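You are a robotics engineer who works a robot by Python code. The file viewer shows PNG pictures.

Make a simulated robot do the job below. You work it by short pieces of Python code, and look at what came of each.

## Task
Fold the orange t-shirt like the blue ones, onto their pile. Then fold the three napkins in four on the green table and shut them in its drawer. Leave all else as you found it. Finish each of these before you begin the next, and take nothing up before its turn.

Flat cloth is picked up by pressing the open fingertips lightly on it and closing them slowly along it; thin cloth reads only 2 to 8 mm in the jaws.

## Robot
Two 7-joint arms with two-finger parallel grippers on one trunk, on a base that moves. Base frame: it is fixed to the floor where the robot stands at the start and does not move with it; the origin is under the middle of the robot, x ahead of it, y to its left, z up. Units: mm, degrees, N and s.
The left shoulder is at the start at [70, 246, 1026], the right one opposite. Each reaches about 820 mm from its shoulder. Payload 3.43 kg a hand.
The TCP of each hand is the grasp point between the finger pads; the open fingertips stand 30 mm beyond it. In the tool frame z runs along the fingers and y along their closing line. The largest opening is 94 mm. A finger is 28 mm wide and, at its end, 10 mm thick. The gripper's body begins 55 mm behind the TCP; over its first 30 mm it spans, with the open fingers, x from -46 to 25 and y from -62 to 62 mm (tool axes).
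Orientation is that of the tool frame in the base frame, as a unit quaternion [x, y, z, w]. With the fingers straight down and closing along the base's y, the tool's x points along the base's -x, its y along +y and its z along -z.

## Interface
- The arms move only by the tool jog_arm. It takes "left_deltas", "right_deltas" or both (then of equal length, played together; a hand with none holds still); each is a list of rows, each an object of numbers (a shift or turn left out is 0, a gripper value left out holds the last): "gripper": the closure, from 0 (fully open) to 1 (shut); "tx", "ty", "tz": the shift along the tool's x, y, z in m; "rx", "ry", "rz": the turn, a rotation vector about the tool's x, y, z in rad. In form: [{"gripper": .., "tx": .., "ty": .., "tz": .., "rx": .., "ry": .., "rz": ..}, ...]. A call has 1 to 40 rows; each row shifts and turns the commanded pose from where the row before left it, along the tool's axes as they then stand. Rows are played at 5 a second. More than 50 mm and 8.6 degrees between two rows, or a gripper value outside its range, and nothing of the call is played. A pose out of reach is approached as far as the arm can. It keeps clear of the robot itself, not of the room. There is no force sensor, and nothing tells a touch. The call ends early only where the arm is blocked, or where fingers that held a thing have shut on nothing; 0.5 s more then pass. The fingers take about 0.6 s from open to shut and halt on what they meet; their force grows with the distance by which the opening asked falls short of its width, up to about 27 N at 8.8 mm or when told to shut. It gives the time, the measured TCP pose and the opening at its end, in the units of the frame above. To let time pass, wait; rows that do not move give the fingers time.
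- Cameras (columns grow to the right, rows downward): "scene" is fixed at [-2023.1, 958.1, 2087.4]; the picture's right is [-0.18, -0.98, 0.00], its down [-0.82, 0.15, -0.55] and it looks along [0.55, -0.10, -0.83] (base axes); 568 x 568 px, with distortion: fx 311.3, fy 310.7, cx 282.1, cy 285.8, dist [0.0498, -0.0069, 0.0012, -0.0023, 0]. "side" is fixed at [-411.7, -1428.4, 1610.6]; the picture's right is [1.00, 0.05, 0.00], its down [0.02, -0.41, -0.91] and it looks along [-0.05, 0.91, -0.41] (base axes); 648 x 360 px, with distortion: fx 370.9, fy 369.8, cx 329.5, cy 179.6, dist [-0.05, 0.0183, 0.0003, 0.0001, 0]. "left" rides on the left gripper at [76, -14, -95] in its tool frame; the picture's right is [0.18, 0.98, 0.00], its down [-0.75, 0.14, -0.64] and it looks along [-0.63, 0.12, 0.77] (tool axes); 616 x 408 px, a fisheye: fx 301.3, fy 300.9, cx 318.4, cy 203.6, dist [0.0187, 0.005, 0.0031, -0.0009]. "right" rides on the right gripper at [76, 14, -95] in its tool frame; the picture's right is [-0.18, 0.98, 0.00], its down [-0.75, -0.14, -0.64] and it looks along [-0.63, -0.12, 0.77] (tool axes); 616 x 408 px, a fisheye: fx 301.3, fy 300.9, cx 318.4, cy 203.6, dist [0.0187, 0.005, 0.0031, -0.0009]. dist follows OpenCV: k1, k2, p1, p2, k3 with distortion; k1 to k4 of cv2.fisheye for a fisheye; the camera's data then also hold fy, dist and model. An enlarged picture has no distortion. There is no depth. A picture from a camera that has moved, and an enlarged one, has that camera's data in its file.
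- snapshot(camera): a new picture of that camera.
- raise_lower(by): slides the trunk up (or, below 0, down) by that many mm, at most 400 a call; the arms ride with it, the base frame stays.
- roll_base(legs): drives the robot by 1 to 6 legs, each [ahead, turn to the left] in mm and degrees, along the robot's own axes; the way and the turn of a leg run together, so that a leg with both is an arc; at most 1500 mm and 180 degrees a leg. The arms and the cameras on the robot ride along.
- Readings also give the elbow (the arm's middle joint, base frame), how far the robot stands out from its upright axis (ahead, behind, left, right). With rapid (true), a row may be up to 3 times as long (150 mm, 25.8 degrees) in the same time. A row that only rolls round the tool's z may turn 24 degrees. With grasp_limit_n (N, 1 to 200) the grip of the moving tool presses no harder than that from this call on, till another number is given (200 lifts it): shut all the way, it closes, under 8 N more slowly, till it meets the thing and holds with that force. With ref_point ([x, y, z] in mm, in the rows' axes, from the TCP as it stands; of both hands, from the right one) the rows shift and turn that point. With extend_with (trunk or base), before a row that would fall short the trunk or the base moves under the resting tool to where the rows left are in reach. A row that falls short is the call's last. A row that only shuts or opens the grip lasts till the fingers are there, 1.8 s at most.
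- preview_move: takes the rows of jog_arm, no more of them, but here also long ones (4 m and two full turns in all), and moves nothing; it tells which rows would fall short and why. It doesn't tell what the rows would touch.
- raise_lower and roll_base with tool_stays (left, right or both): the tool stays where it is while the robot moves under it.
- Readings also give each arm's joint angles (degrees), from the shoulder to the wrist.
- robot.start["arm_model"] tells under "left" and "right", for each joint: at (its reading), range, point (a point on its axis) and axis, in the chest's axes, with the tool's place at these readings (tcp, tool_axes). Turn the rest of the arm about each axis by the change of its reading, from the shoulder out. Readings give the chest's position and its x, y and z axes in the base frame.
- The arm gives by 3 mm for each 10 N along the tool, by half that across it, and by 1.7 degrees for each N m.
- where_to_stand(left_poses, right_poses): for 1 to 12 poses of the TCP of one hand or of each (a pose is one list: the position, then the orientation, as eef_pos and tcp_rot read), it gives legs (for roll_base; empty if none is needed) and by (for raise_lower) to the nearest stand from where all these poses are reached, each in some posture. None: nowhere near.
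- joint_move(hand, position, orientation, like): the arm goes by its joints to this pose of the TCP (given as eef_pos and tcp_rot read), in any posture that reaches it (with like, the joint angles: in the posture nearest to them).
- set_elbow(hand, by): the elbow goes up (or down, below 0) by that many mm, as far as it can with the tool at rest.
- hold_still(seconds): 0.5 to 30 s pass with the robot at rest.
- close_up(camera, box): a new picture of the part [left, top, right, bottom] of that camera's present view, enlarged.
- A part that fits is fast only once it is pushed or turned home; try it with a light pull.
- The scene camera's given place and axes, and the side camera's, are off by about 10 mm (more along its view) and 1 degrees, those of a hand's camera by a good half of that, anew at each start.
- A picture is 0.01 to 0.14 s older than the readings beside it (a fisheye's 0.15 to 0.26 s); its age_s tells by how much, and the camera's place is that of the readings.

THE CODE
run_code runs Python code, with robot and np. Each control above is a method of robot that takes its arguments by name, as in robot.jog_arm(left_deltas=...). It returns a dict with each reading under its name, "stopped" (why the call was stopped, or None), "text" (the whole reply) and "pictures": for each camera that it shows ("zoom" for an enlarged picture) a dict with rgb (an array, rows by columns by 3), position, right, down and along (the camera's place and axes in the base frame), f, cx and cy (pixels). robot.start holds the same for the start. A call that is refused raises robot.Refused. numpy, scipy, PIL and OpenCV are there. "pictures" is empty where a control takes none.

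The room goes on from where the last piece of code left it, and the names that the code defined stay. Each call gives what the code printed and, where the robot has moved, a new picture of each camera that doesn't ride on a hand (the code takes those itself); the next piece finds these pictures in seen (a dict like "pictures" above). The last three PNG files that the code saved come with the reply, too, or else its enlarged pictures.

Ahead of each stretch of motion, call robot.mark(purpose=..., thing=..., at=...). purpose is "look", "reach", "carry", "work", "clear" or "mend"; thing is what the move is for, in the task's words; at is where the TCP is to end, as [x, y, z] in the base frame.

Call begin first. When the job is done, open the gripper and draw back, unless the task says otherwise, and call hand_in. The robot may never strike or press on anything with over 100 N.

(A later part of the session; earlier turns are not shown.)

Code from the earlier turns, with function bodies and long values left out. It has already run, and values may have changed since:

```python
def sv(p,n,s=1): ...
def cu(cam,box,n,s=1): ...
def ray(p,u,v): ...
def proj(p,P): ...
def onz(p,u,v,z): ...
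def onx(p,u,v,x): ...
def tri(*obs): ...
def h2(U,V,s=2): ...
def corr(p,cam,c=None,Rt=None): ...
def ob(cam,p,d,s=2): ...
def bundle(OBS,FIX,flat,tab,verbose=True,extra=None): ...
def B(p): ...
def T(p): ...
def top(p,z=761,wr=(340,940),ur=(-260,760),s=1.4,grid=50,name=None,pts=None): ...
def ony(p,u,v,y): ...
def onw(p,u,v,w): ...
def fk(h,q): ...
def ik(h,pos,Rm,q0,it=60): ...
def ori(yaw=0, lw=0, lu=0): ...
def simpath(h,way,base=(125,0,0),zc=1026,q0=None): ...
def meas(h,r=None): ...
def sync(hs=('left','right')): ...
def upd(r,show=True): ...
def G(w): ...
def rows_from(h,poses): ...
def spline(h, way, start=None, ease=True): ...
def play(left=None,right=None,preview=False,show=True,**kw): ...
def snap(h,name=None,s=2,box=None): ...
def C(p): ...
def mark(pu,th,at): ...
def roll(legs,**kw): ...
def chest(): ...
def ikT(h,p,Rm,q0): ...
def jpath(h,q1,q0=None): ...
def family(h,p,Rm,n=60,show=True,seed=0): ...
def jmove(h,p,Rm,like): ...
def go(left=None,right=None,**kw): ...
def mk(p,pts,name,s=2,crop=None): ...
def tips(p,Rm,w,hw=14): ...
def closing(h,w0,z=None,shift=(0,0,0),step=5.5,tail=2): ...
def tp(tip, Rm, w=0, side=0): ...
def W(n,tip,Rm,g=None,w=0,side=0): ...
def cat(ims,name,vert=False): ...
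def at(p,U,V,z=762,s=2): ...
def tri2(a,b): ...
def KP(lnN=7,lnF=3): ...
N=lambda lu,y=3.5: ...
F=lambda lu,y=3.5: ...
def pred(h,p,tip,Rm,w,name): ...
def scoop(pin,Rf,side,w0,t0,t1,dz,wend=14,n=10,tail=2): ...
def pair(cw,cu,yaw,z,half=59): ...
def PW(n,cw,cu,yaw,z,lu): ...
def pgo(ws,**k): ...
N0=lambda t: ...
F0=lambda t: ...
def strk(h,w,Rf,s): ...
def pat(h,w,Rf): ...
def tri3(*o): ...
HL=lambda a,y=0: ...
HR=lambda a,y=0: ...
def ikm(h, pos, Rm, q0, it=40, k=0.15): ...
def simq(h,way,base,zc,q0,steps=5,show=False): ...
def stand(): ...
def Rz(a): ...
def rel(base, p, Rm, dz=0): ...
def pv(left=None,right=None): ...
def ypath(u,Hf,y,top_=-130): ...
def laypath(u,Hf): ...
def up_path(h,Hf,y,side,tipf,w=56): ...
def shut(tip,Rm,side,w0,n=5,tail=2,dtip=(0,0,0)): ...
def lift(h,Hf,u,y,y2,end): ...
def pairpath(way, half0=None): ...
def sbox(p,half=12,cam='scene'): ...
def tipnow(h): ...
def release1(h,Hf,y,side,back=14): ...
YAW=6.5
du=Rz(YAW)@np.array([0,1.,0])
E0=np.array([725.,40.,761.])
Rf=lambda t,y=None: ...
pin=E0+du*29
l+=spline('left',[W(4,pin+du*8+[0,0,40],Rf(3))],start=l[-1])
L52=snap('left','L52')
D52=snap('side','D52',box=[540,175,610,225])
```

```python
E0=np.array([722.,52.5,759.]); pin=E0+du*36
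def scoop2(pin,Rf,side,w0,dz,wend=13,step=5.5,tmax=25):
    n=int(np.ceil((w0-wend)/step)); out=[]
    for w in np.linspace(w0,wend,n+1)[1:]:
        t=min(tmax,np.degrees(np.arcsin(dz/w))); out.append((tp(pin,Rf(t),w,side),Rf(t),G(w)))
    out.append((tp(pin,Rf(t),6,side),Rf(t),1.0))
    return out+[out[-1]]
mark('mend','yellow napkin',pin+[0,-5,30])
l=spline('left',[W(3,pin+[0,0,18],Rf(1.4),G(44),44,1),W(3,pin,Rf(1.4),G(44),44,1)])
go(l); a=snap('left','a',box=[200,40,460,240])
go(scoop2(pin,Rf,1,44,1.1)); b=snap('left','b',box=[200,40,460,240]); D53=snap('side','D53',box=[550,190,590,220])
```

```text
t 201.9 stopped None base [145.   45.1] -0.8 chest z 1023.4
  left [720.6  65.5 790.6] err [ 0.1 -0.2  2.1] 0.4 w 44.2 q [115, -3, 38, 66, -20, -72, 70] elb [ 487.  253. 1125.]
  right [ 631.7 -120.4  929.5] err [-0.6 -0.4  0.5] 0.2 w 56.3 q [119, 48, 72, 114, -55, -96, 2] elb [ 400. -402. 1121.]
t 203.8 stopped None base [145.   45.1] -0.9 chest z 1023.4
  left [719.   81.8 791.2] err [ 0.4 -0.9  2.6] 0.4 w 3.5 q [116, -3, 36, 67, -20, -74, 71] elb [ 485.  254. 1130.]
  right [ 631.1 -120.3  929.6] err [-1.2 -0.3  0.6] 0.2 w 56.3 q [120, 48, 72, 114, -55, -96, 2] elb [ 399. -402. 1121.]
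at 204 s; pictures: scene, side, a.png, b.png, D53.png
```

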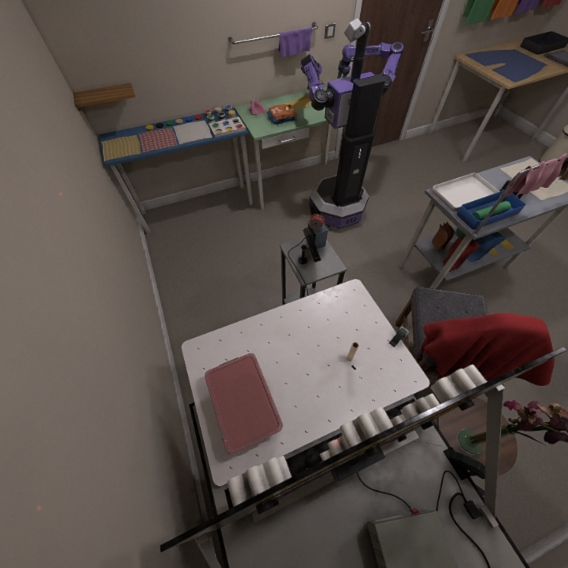

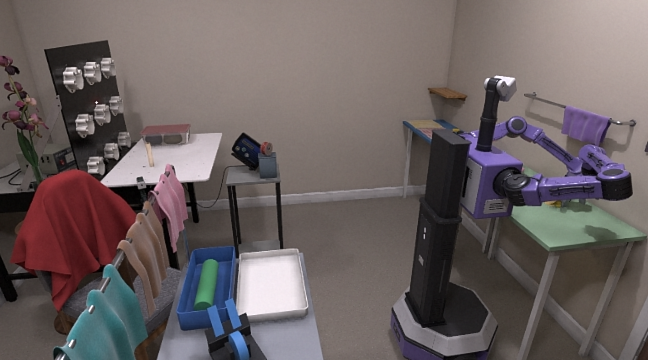

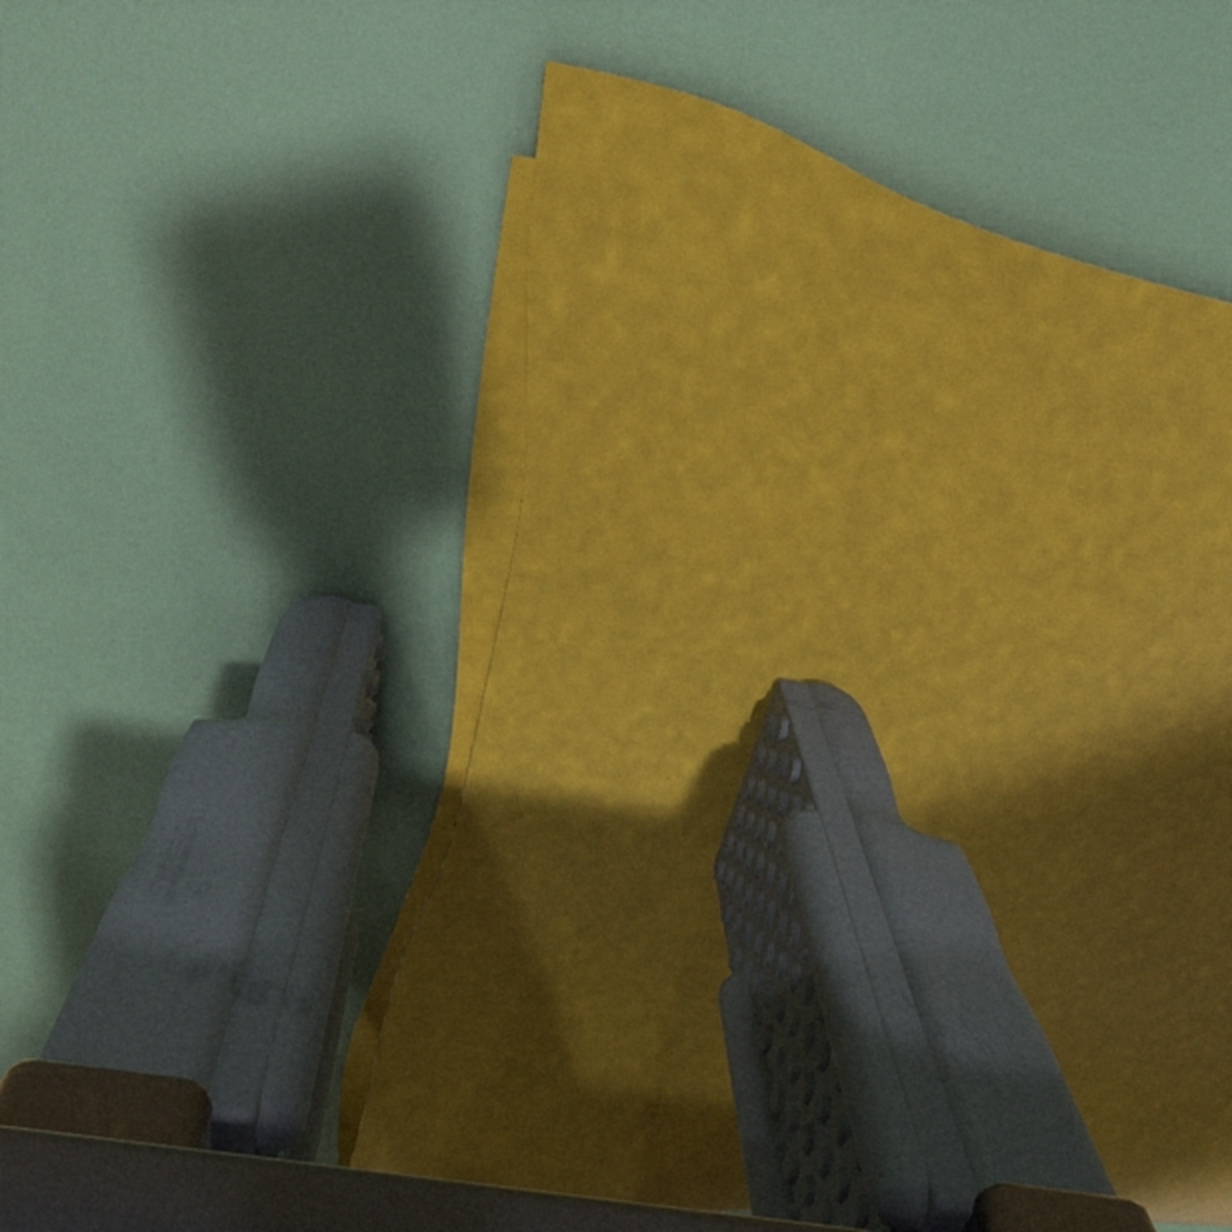

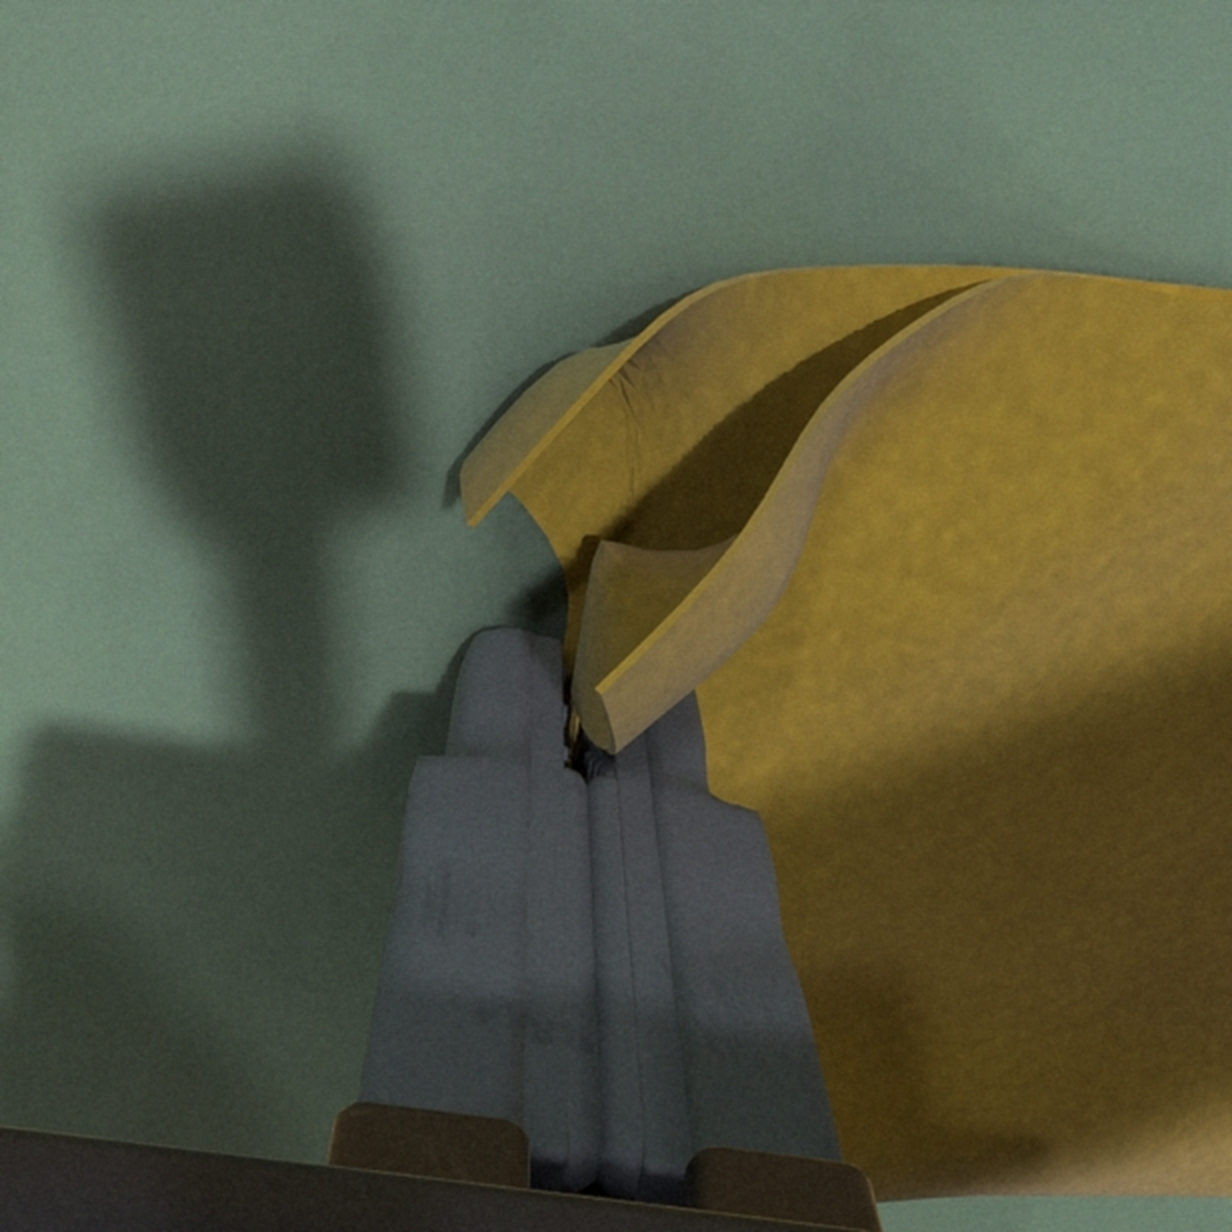

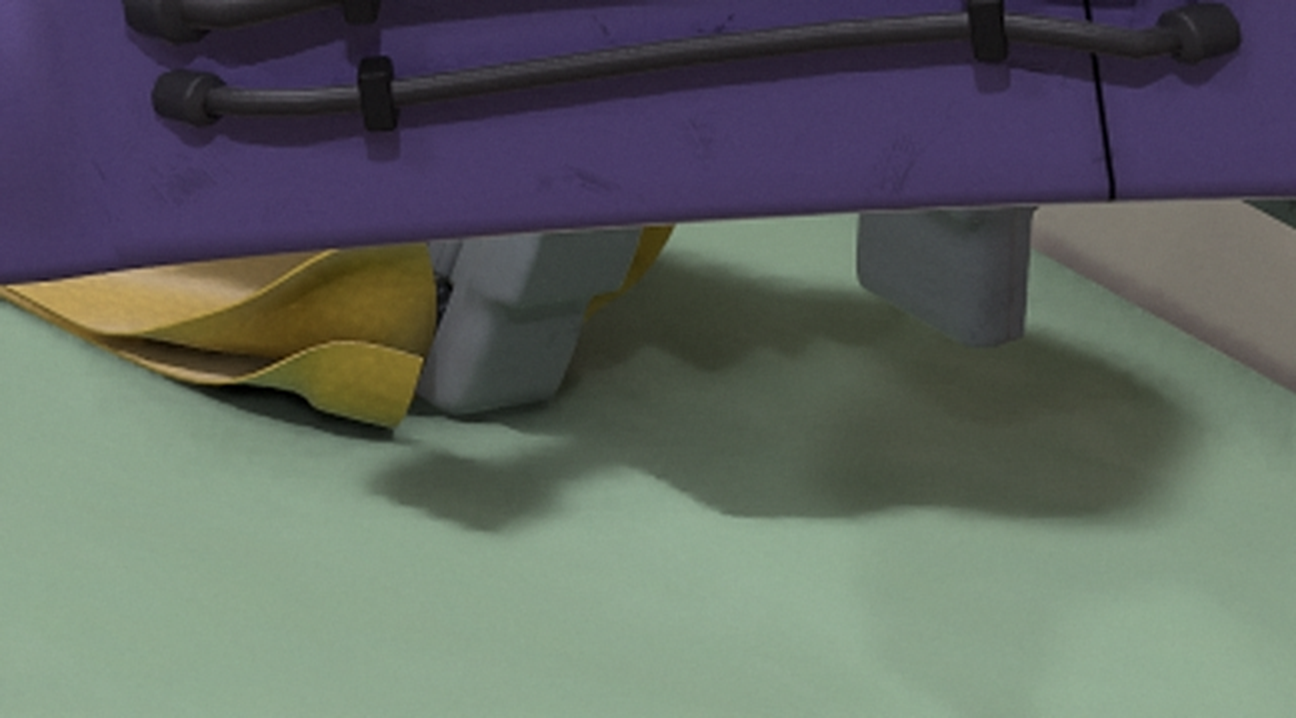

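```python
E1=np.array([690.,315.,761.]); p0=pin.copy(); p0[2]=761; p1=E1-du*28; p1[2]=767
def arcpt(s,hs=.9):
    r=np.linalg.norm((p1-p0)[:2])/2; a=np.pi*s; q=p0+(p1-p0)*(1-np.cos(a))/2; q[2]+=hs*r*np.sin(a); return q
mark('work','yellow napkin',arcpt(.66)+[0,0,30])
l=spline('left',[W(3,arcpt(.15),Rf(2)),W(3,arcpt(.32),Rf(-3)),W(3,arcpt(.5),Rf(-10)),W(3,arcpt(.68),Rf(-17))])
go(l); L54=snap('left','L54'); S54=snap('scene','S54',box=sbox((700,220,800),22)); D54=snap('side','D54',box=[540,175,610,225])
```

```text
t 206.6 stopped None base [145.   45.1] -0.8 chest z 1024.0
  left [698.3 249.7 870.8] err [ 0.4 -0.   0.3] 0.2 w 2.2 q [132, 38, 36, 92, -22, -68, 50] elb [ 413.  452. 1165.]
  right [ 631.4 -119.9  929.5] err [-0.8  0.1  0.5] 0.2 w 56.3 q [119, 48, 72, 114, -55, -96, 2] elb [ 399. -402. 1121.]
at 207 s; pictures: scene, side, L54.png, S54.png, D54.png
```

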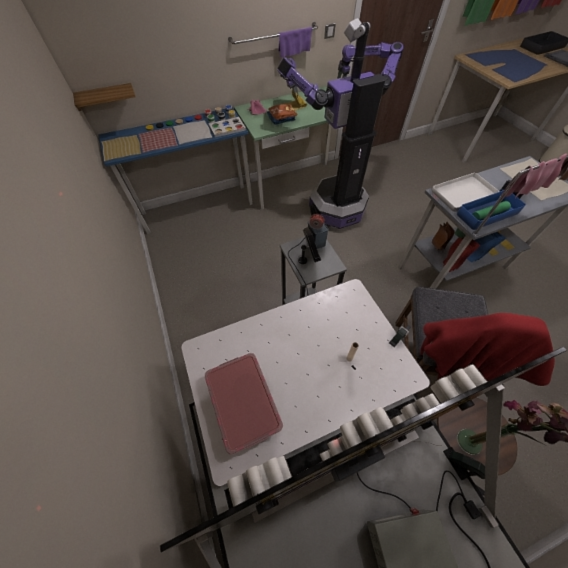

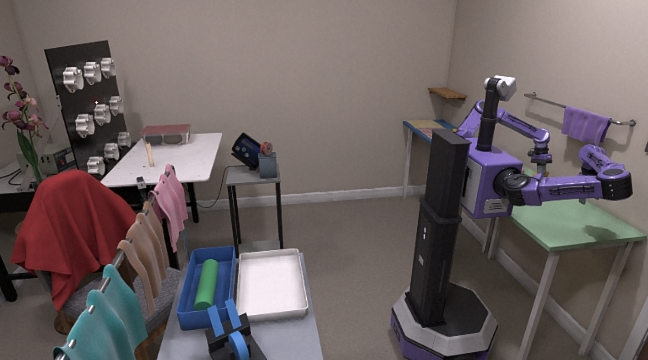

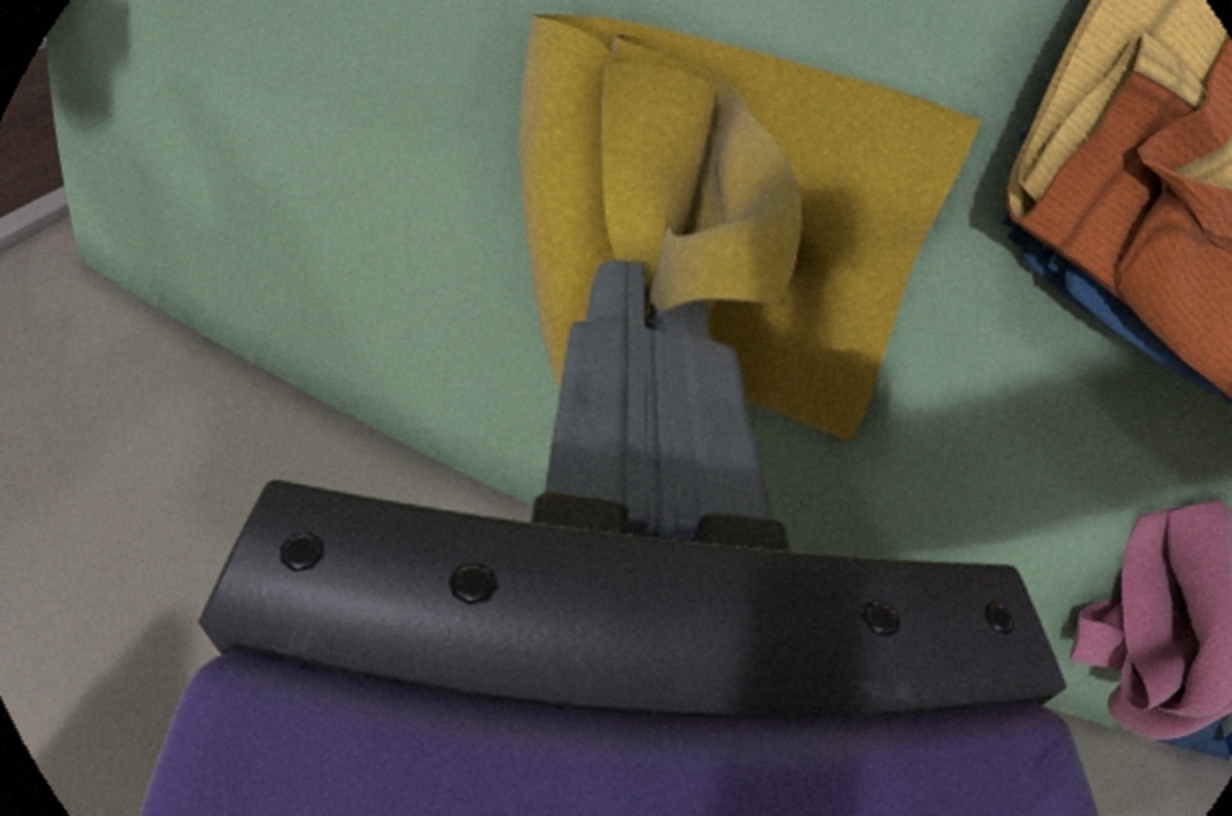

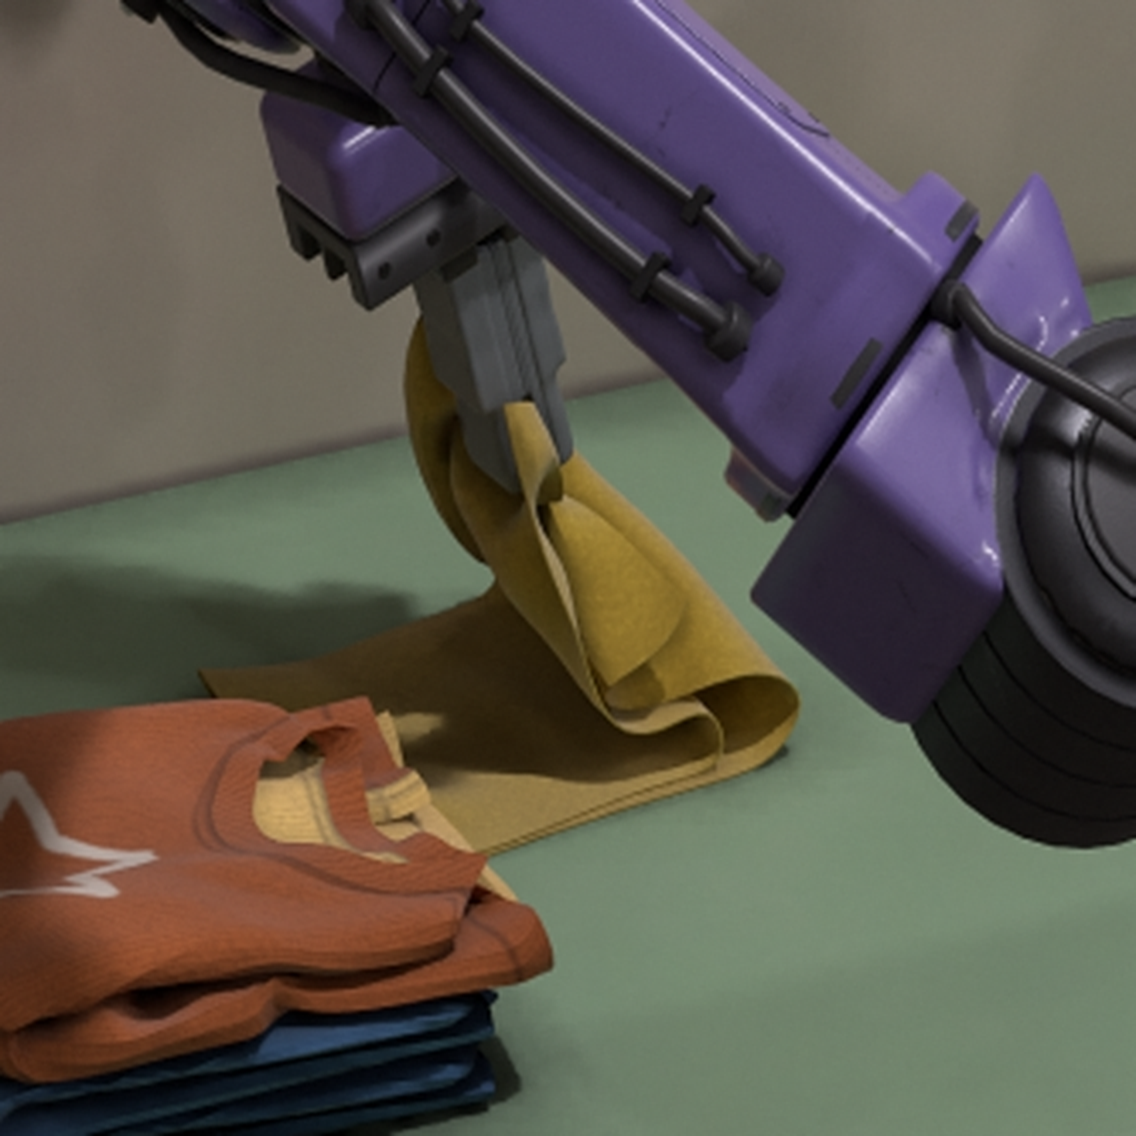

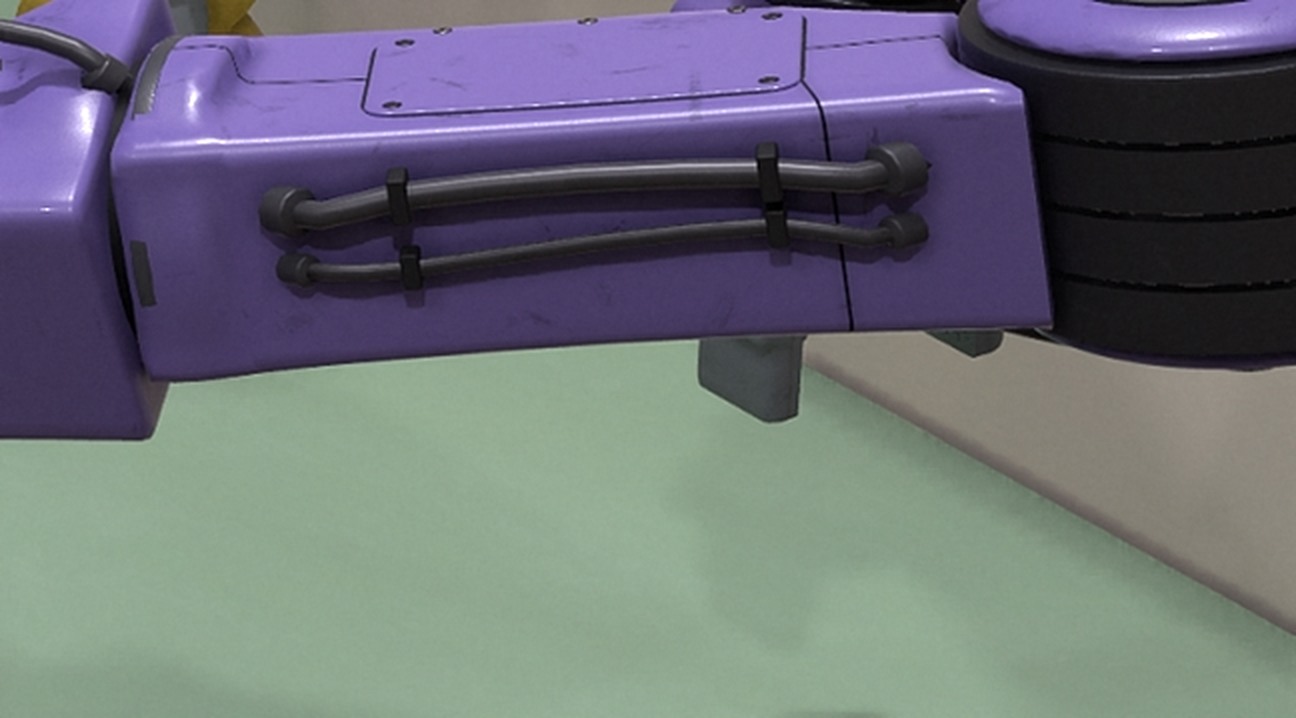

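```python
a=snap('left','a',box=[240,0,440,170]); b=snap('scene','b',box=sbox((690,225,815),11)); R54=snap('right','R54')
print(at(L54,978,120,762),at(L54,850,438,778),at(L54,536,15,770))
```

```text
[627.2 309.6 762. ] [749.2 325.2 778. ] [649.4 164.1 770. ]
at 207 s; pictures: a.png, b.png, R54.png
```

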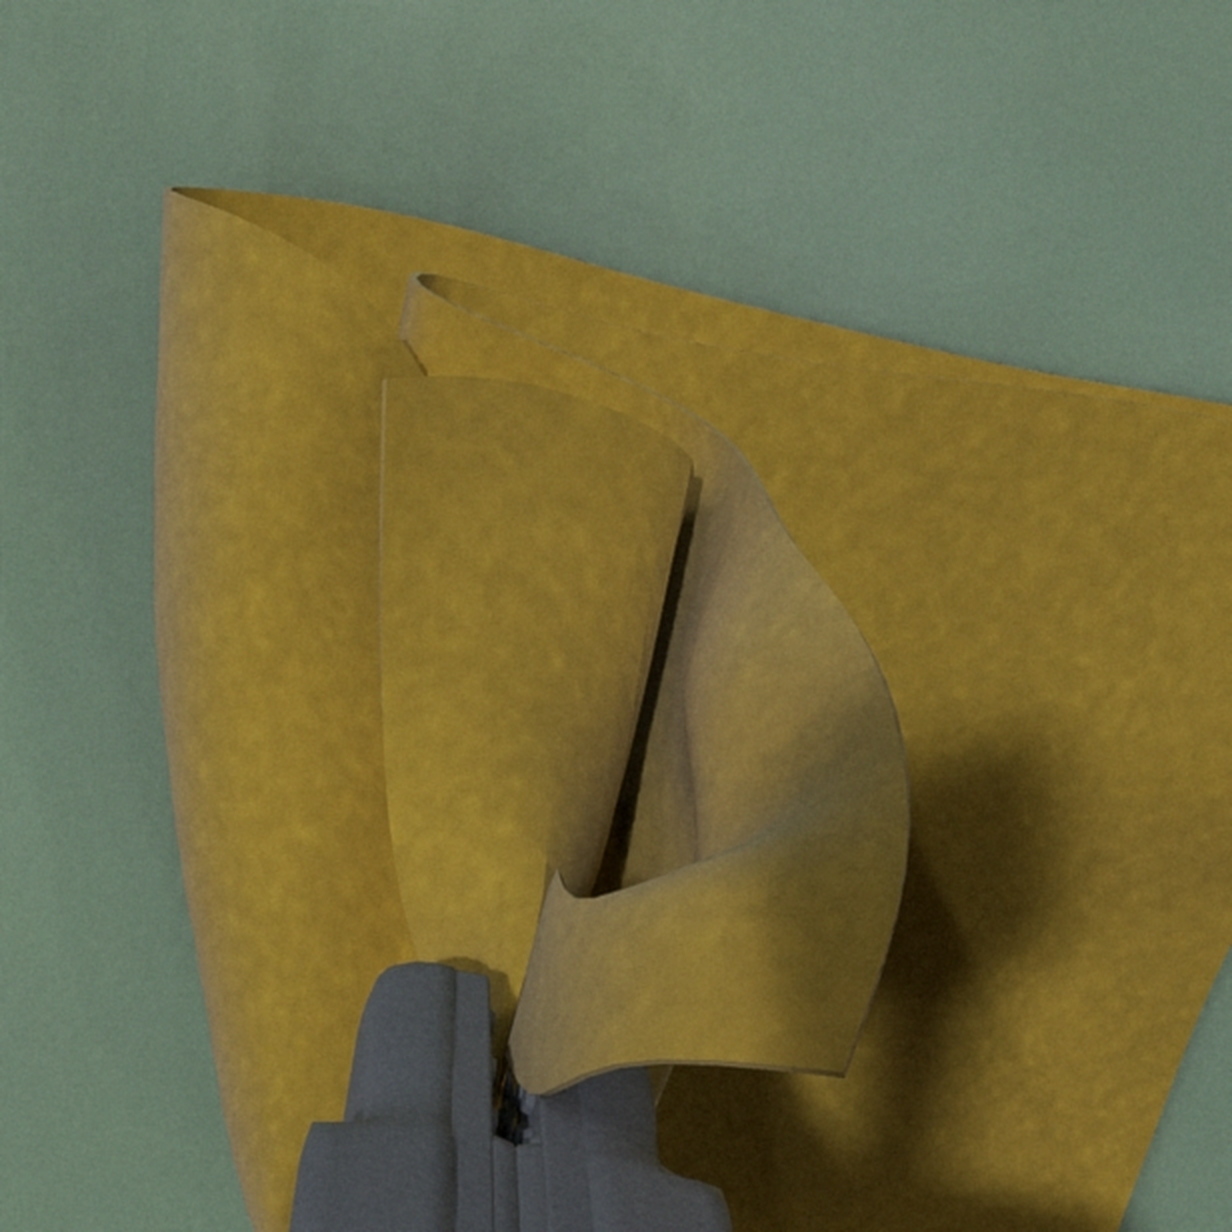

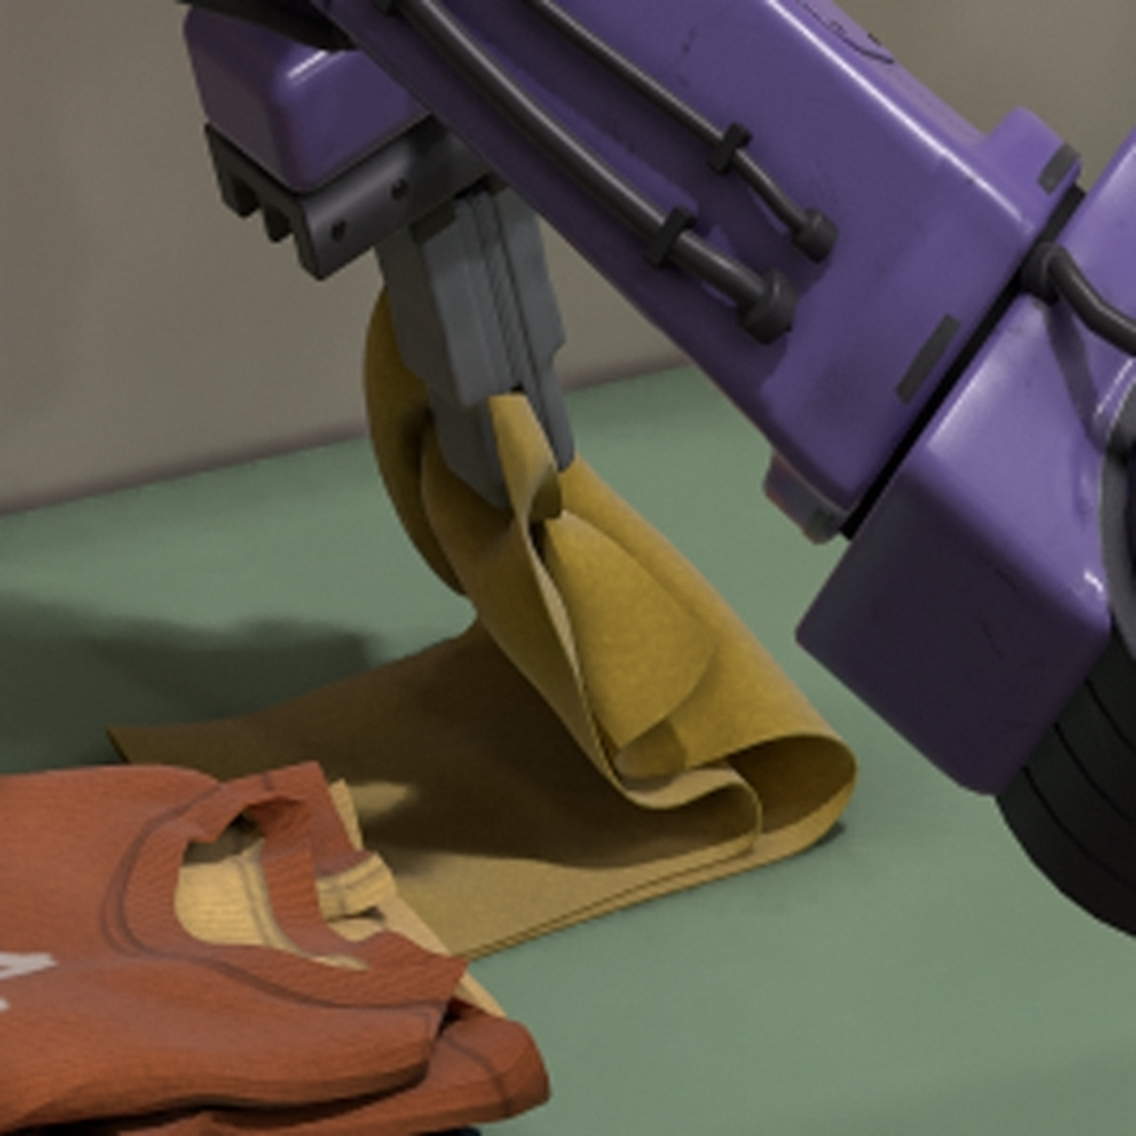

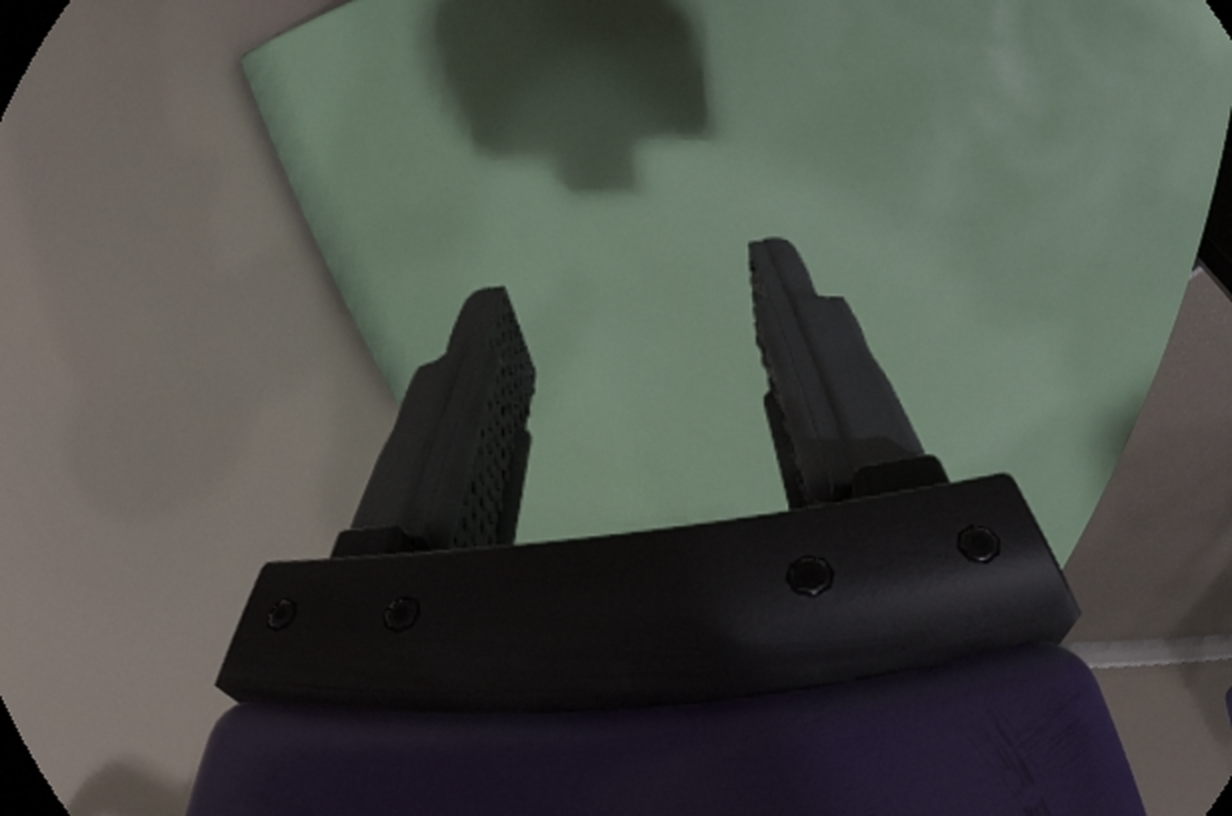

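```python
p1=np.array([691.5,301.,773.])
mark('work','yellow napkin',p1+[0,12,27])
l=spline('left',[W(3,(696,275,822),Rf(-21)),W(3,(693,295,793),Rf(-24)),W(3,p1,Rf(-26))])
go(l); L55=snap('left','L55'); a=snap('left','a',box=[160,0,480,240]); b=snap('scene','b',box=sbox((690,245,790),13))
```

```text
t 209.0 stopped None base [145.   45.1] -0.8 chest z 1024.6
  left [690.8 313.6 799.9] err [ 0.8 -0.5 -0.1] 0.2 w 2.2 q [122, 52, 36, 91, -25, -62, 34] elb [ 394.  504. 1108.]
  right [ 631.5 -120.2  929.4] err [-0.7 -0.2  0.4] 0.2 w 56.3 q [119, 48, 72, 114, -55, -96, 2] elb [ 400. -402. 1122.]
at 209 s; pictures: scene, side, L55.png, a.png, b.png
```

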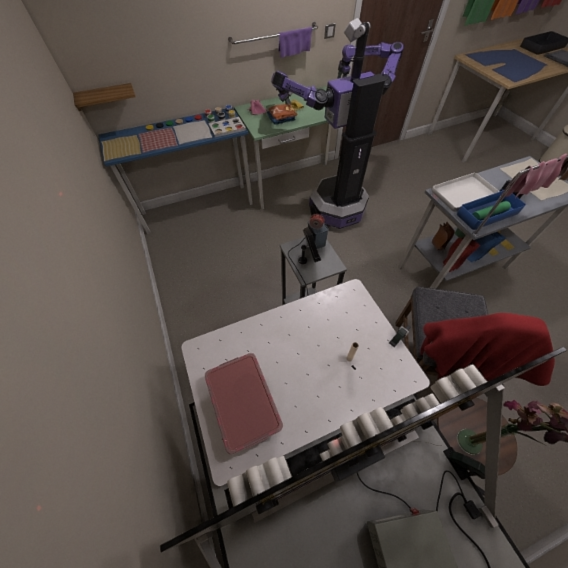

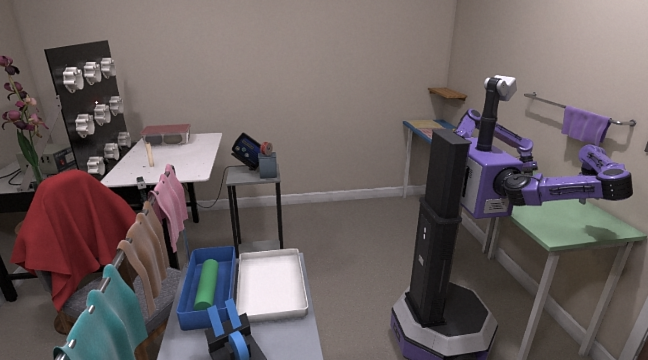

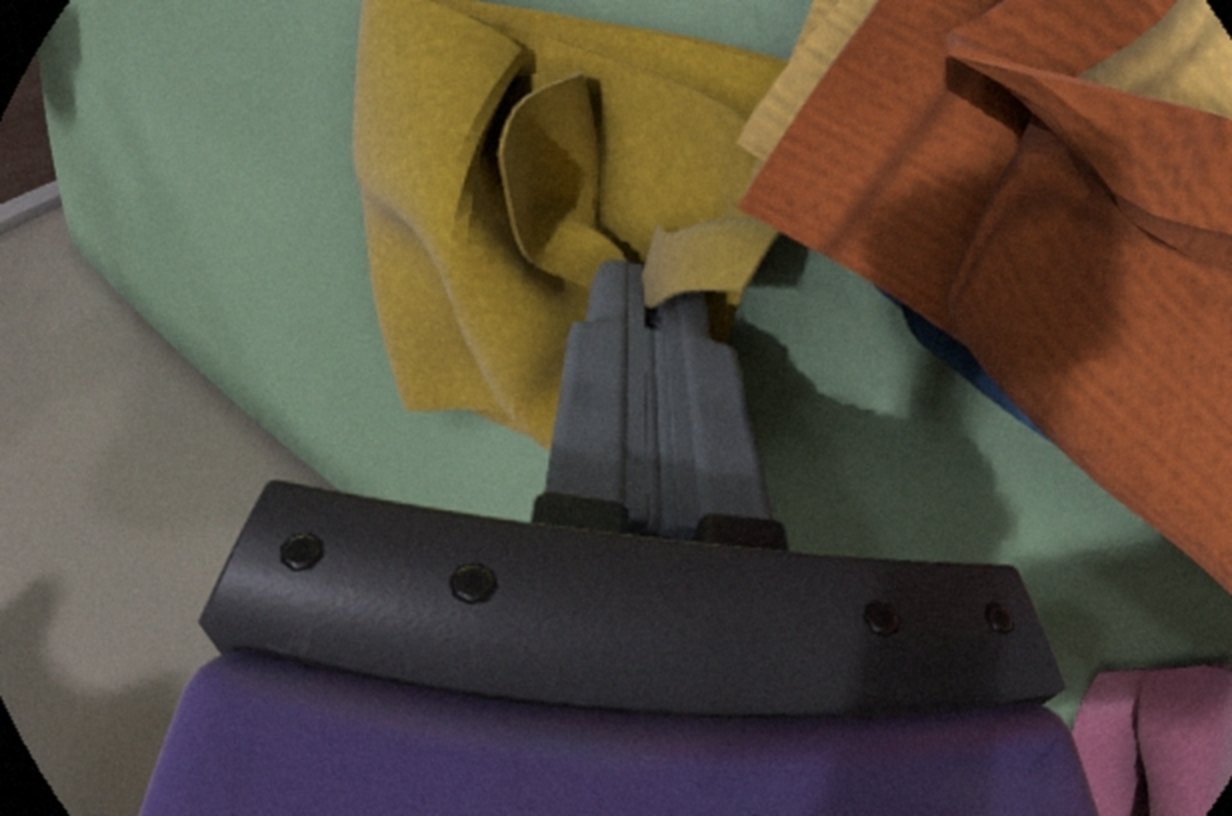

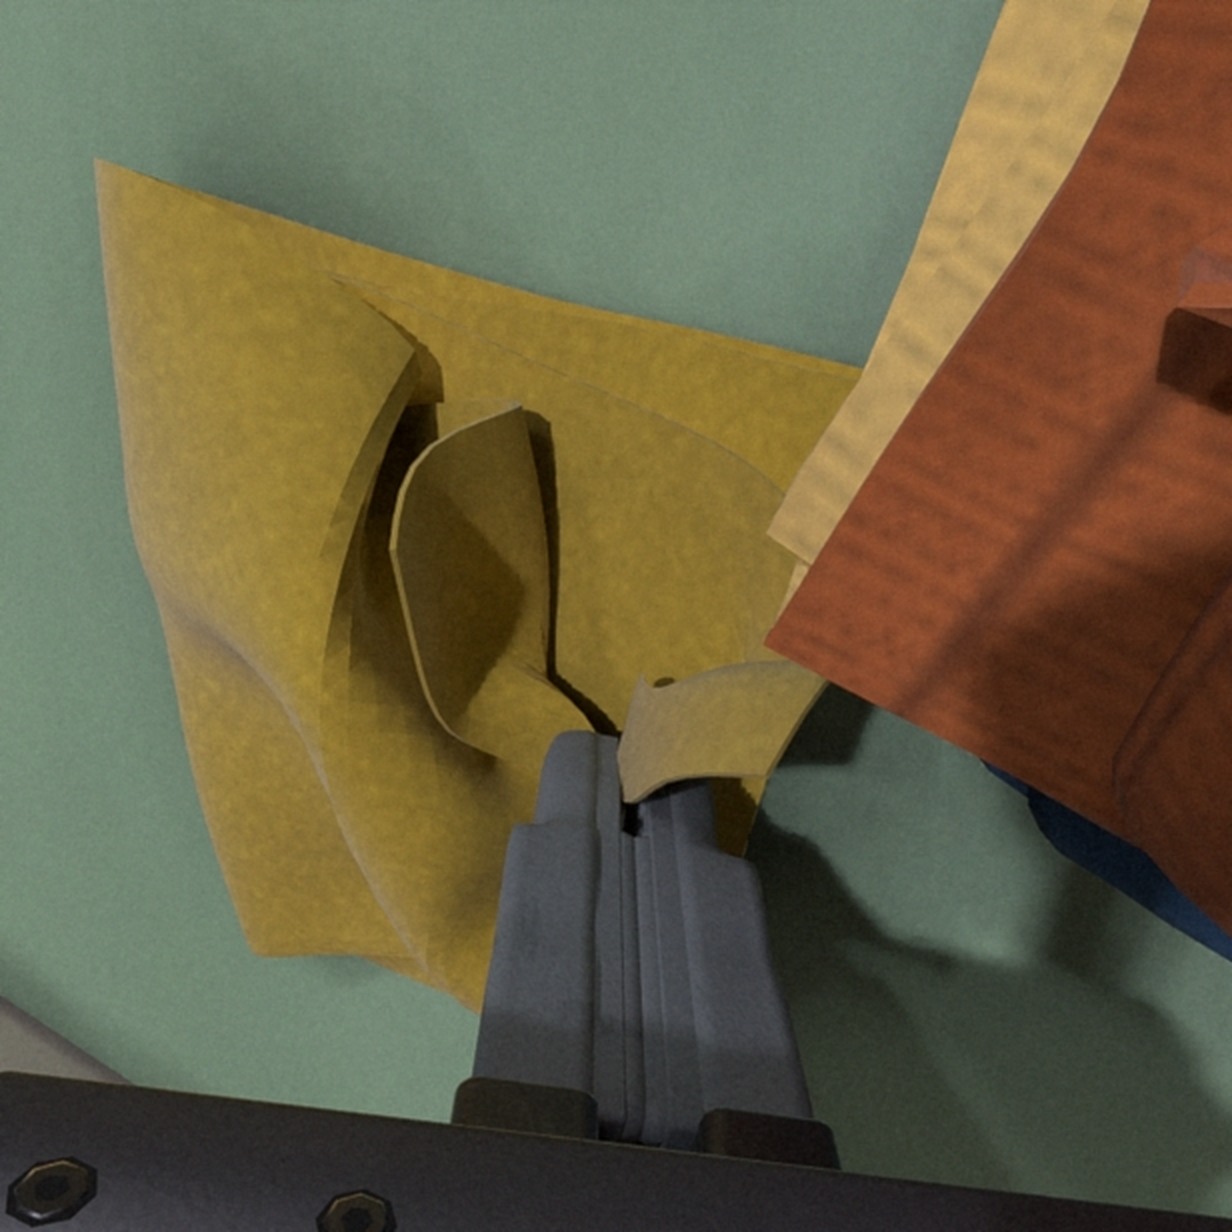

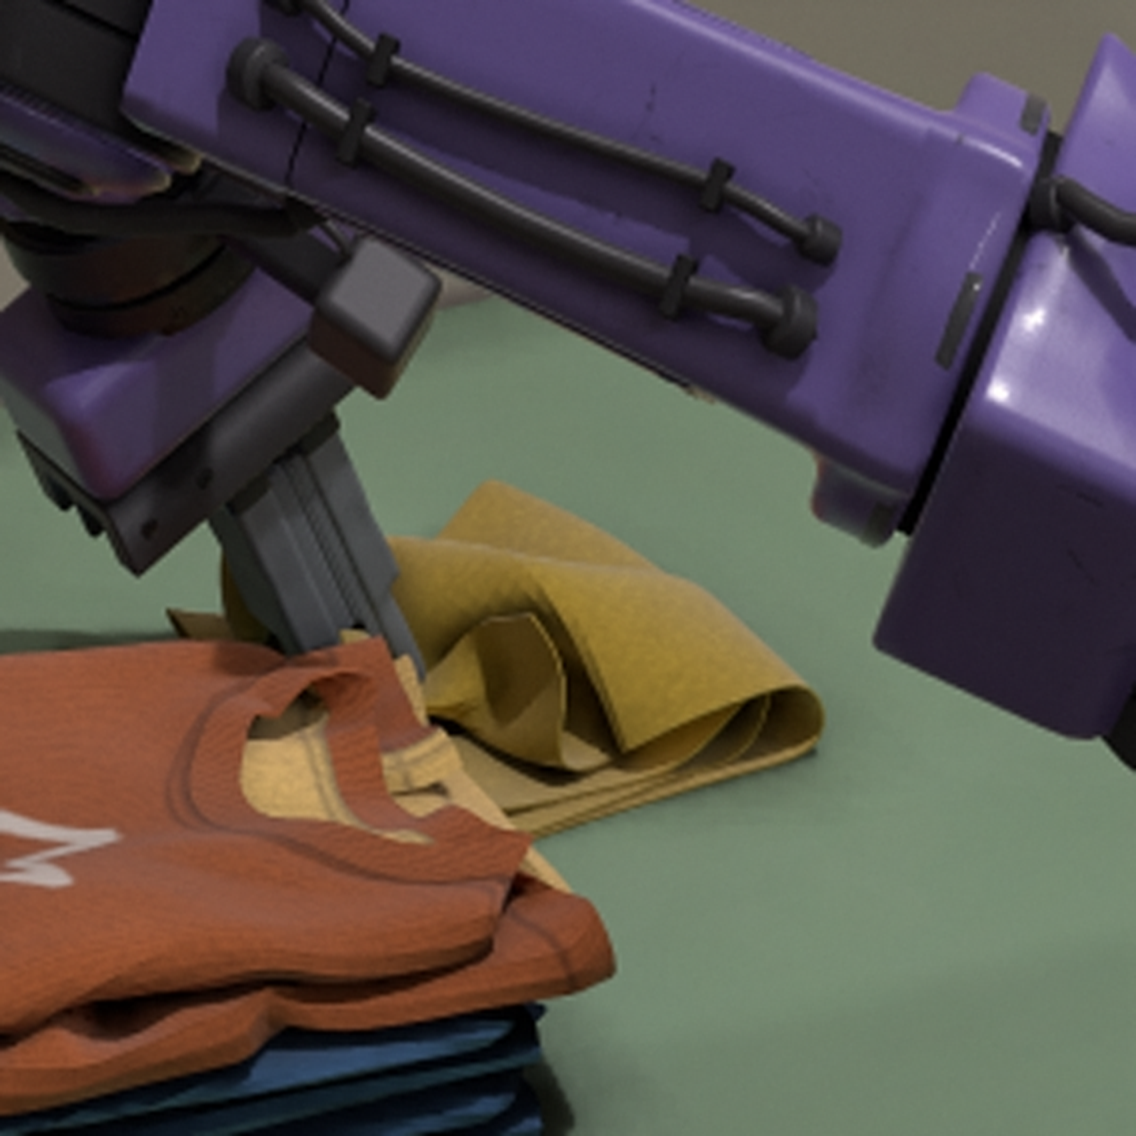

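```python
mark('clear','yellow napkin',p1+[0,20,85])
l=spline('left',[W(2,p1+[0,0,1],Rf(-20),G(18),18,-1),W(2,p1+du*3+[0,0,0],Rf(-10),G(36),36,-1),W(2,p1+du*10+[0,0,-2],Rf(-3),G(40),40,-1),W(4,p1+du*10+[0,0,58],Rf(0),G(40),40,-1)])
go(l); L56=snap('left','L56'); a=snap('left','a',box=[120,0,420,240]); b=snap('scene','b',box=sbox((690,245,790),13))
```

```text
t 211.8 stopped None base [145.   45.1] -0.8 chest z 1024.5
  left [689.1 329.6 861. ] err [ 1.  -1.2  0. ] 0.1 w 40.3 q [137, 35, 26, 93, -29, -74, 53] elb [ 403.  444. 1185.]
  right [ 631.6 -120.3  929.3] err [-0.7 -0.3  0.3] 0.2 w 56.3 q [119, 48, 72, 114, -55, -96, 2] elb [ 400. -402. 1122.]
at 212 s; pictures: scene, side, L56.png, a.png, b.png
```

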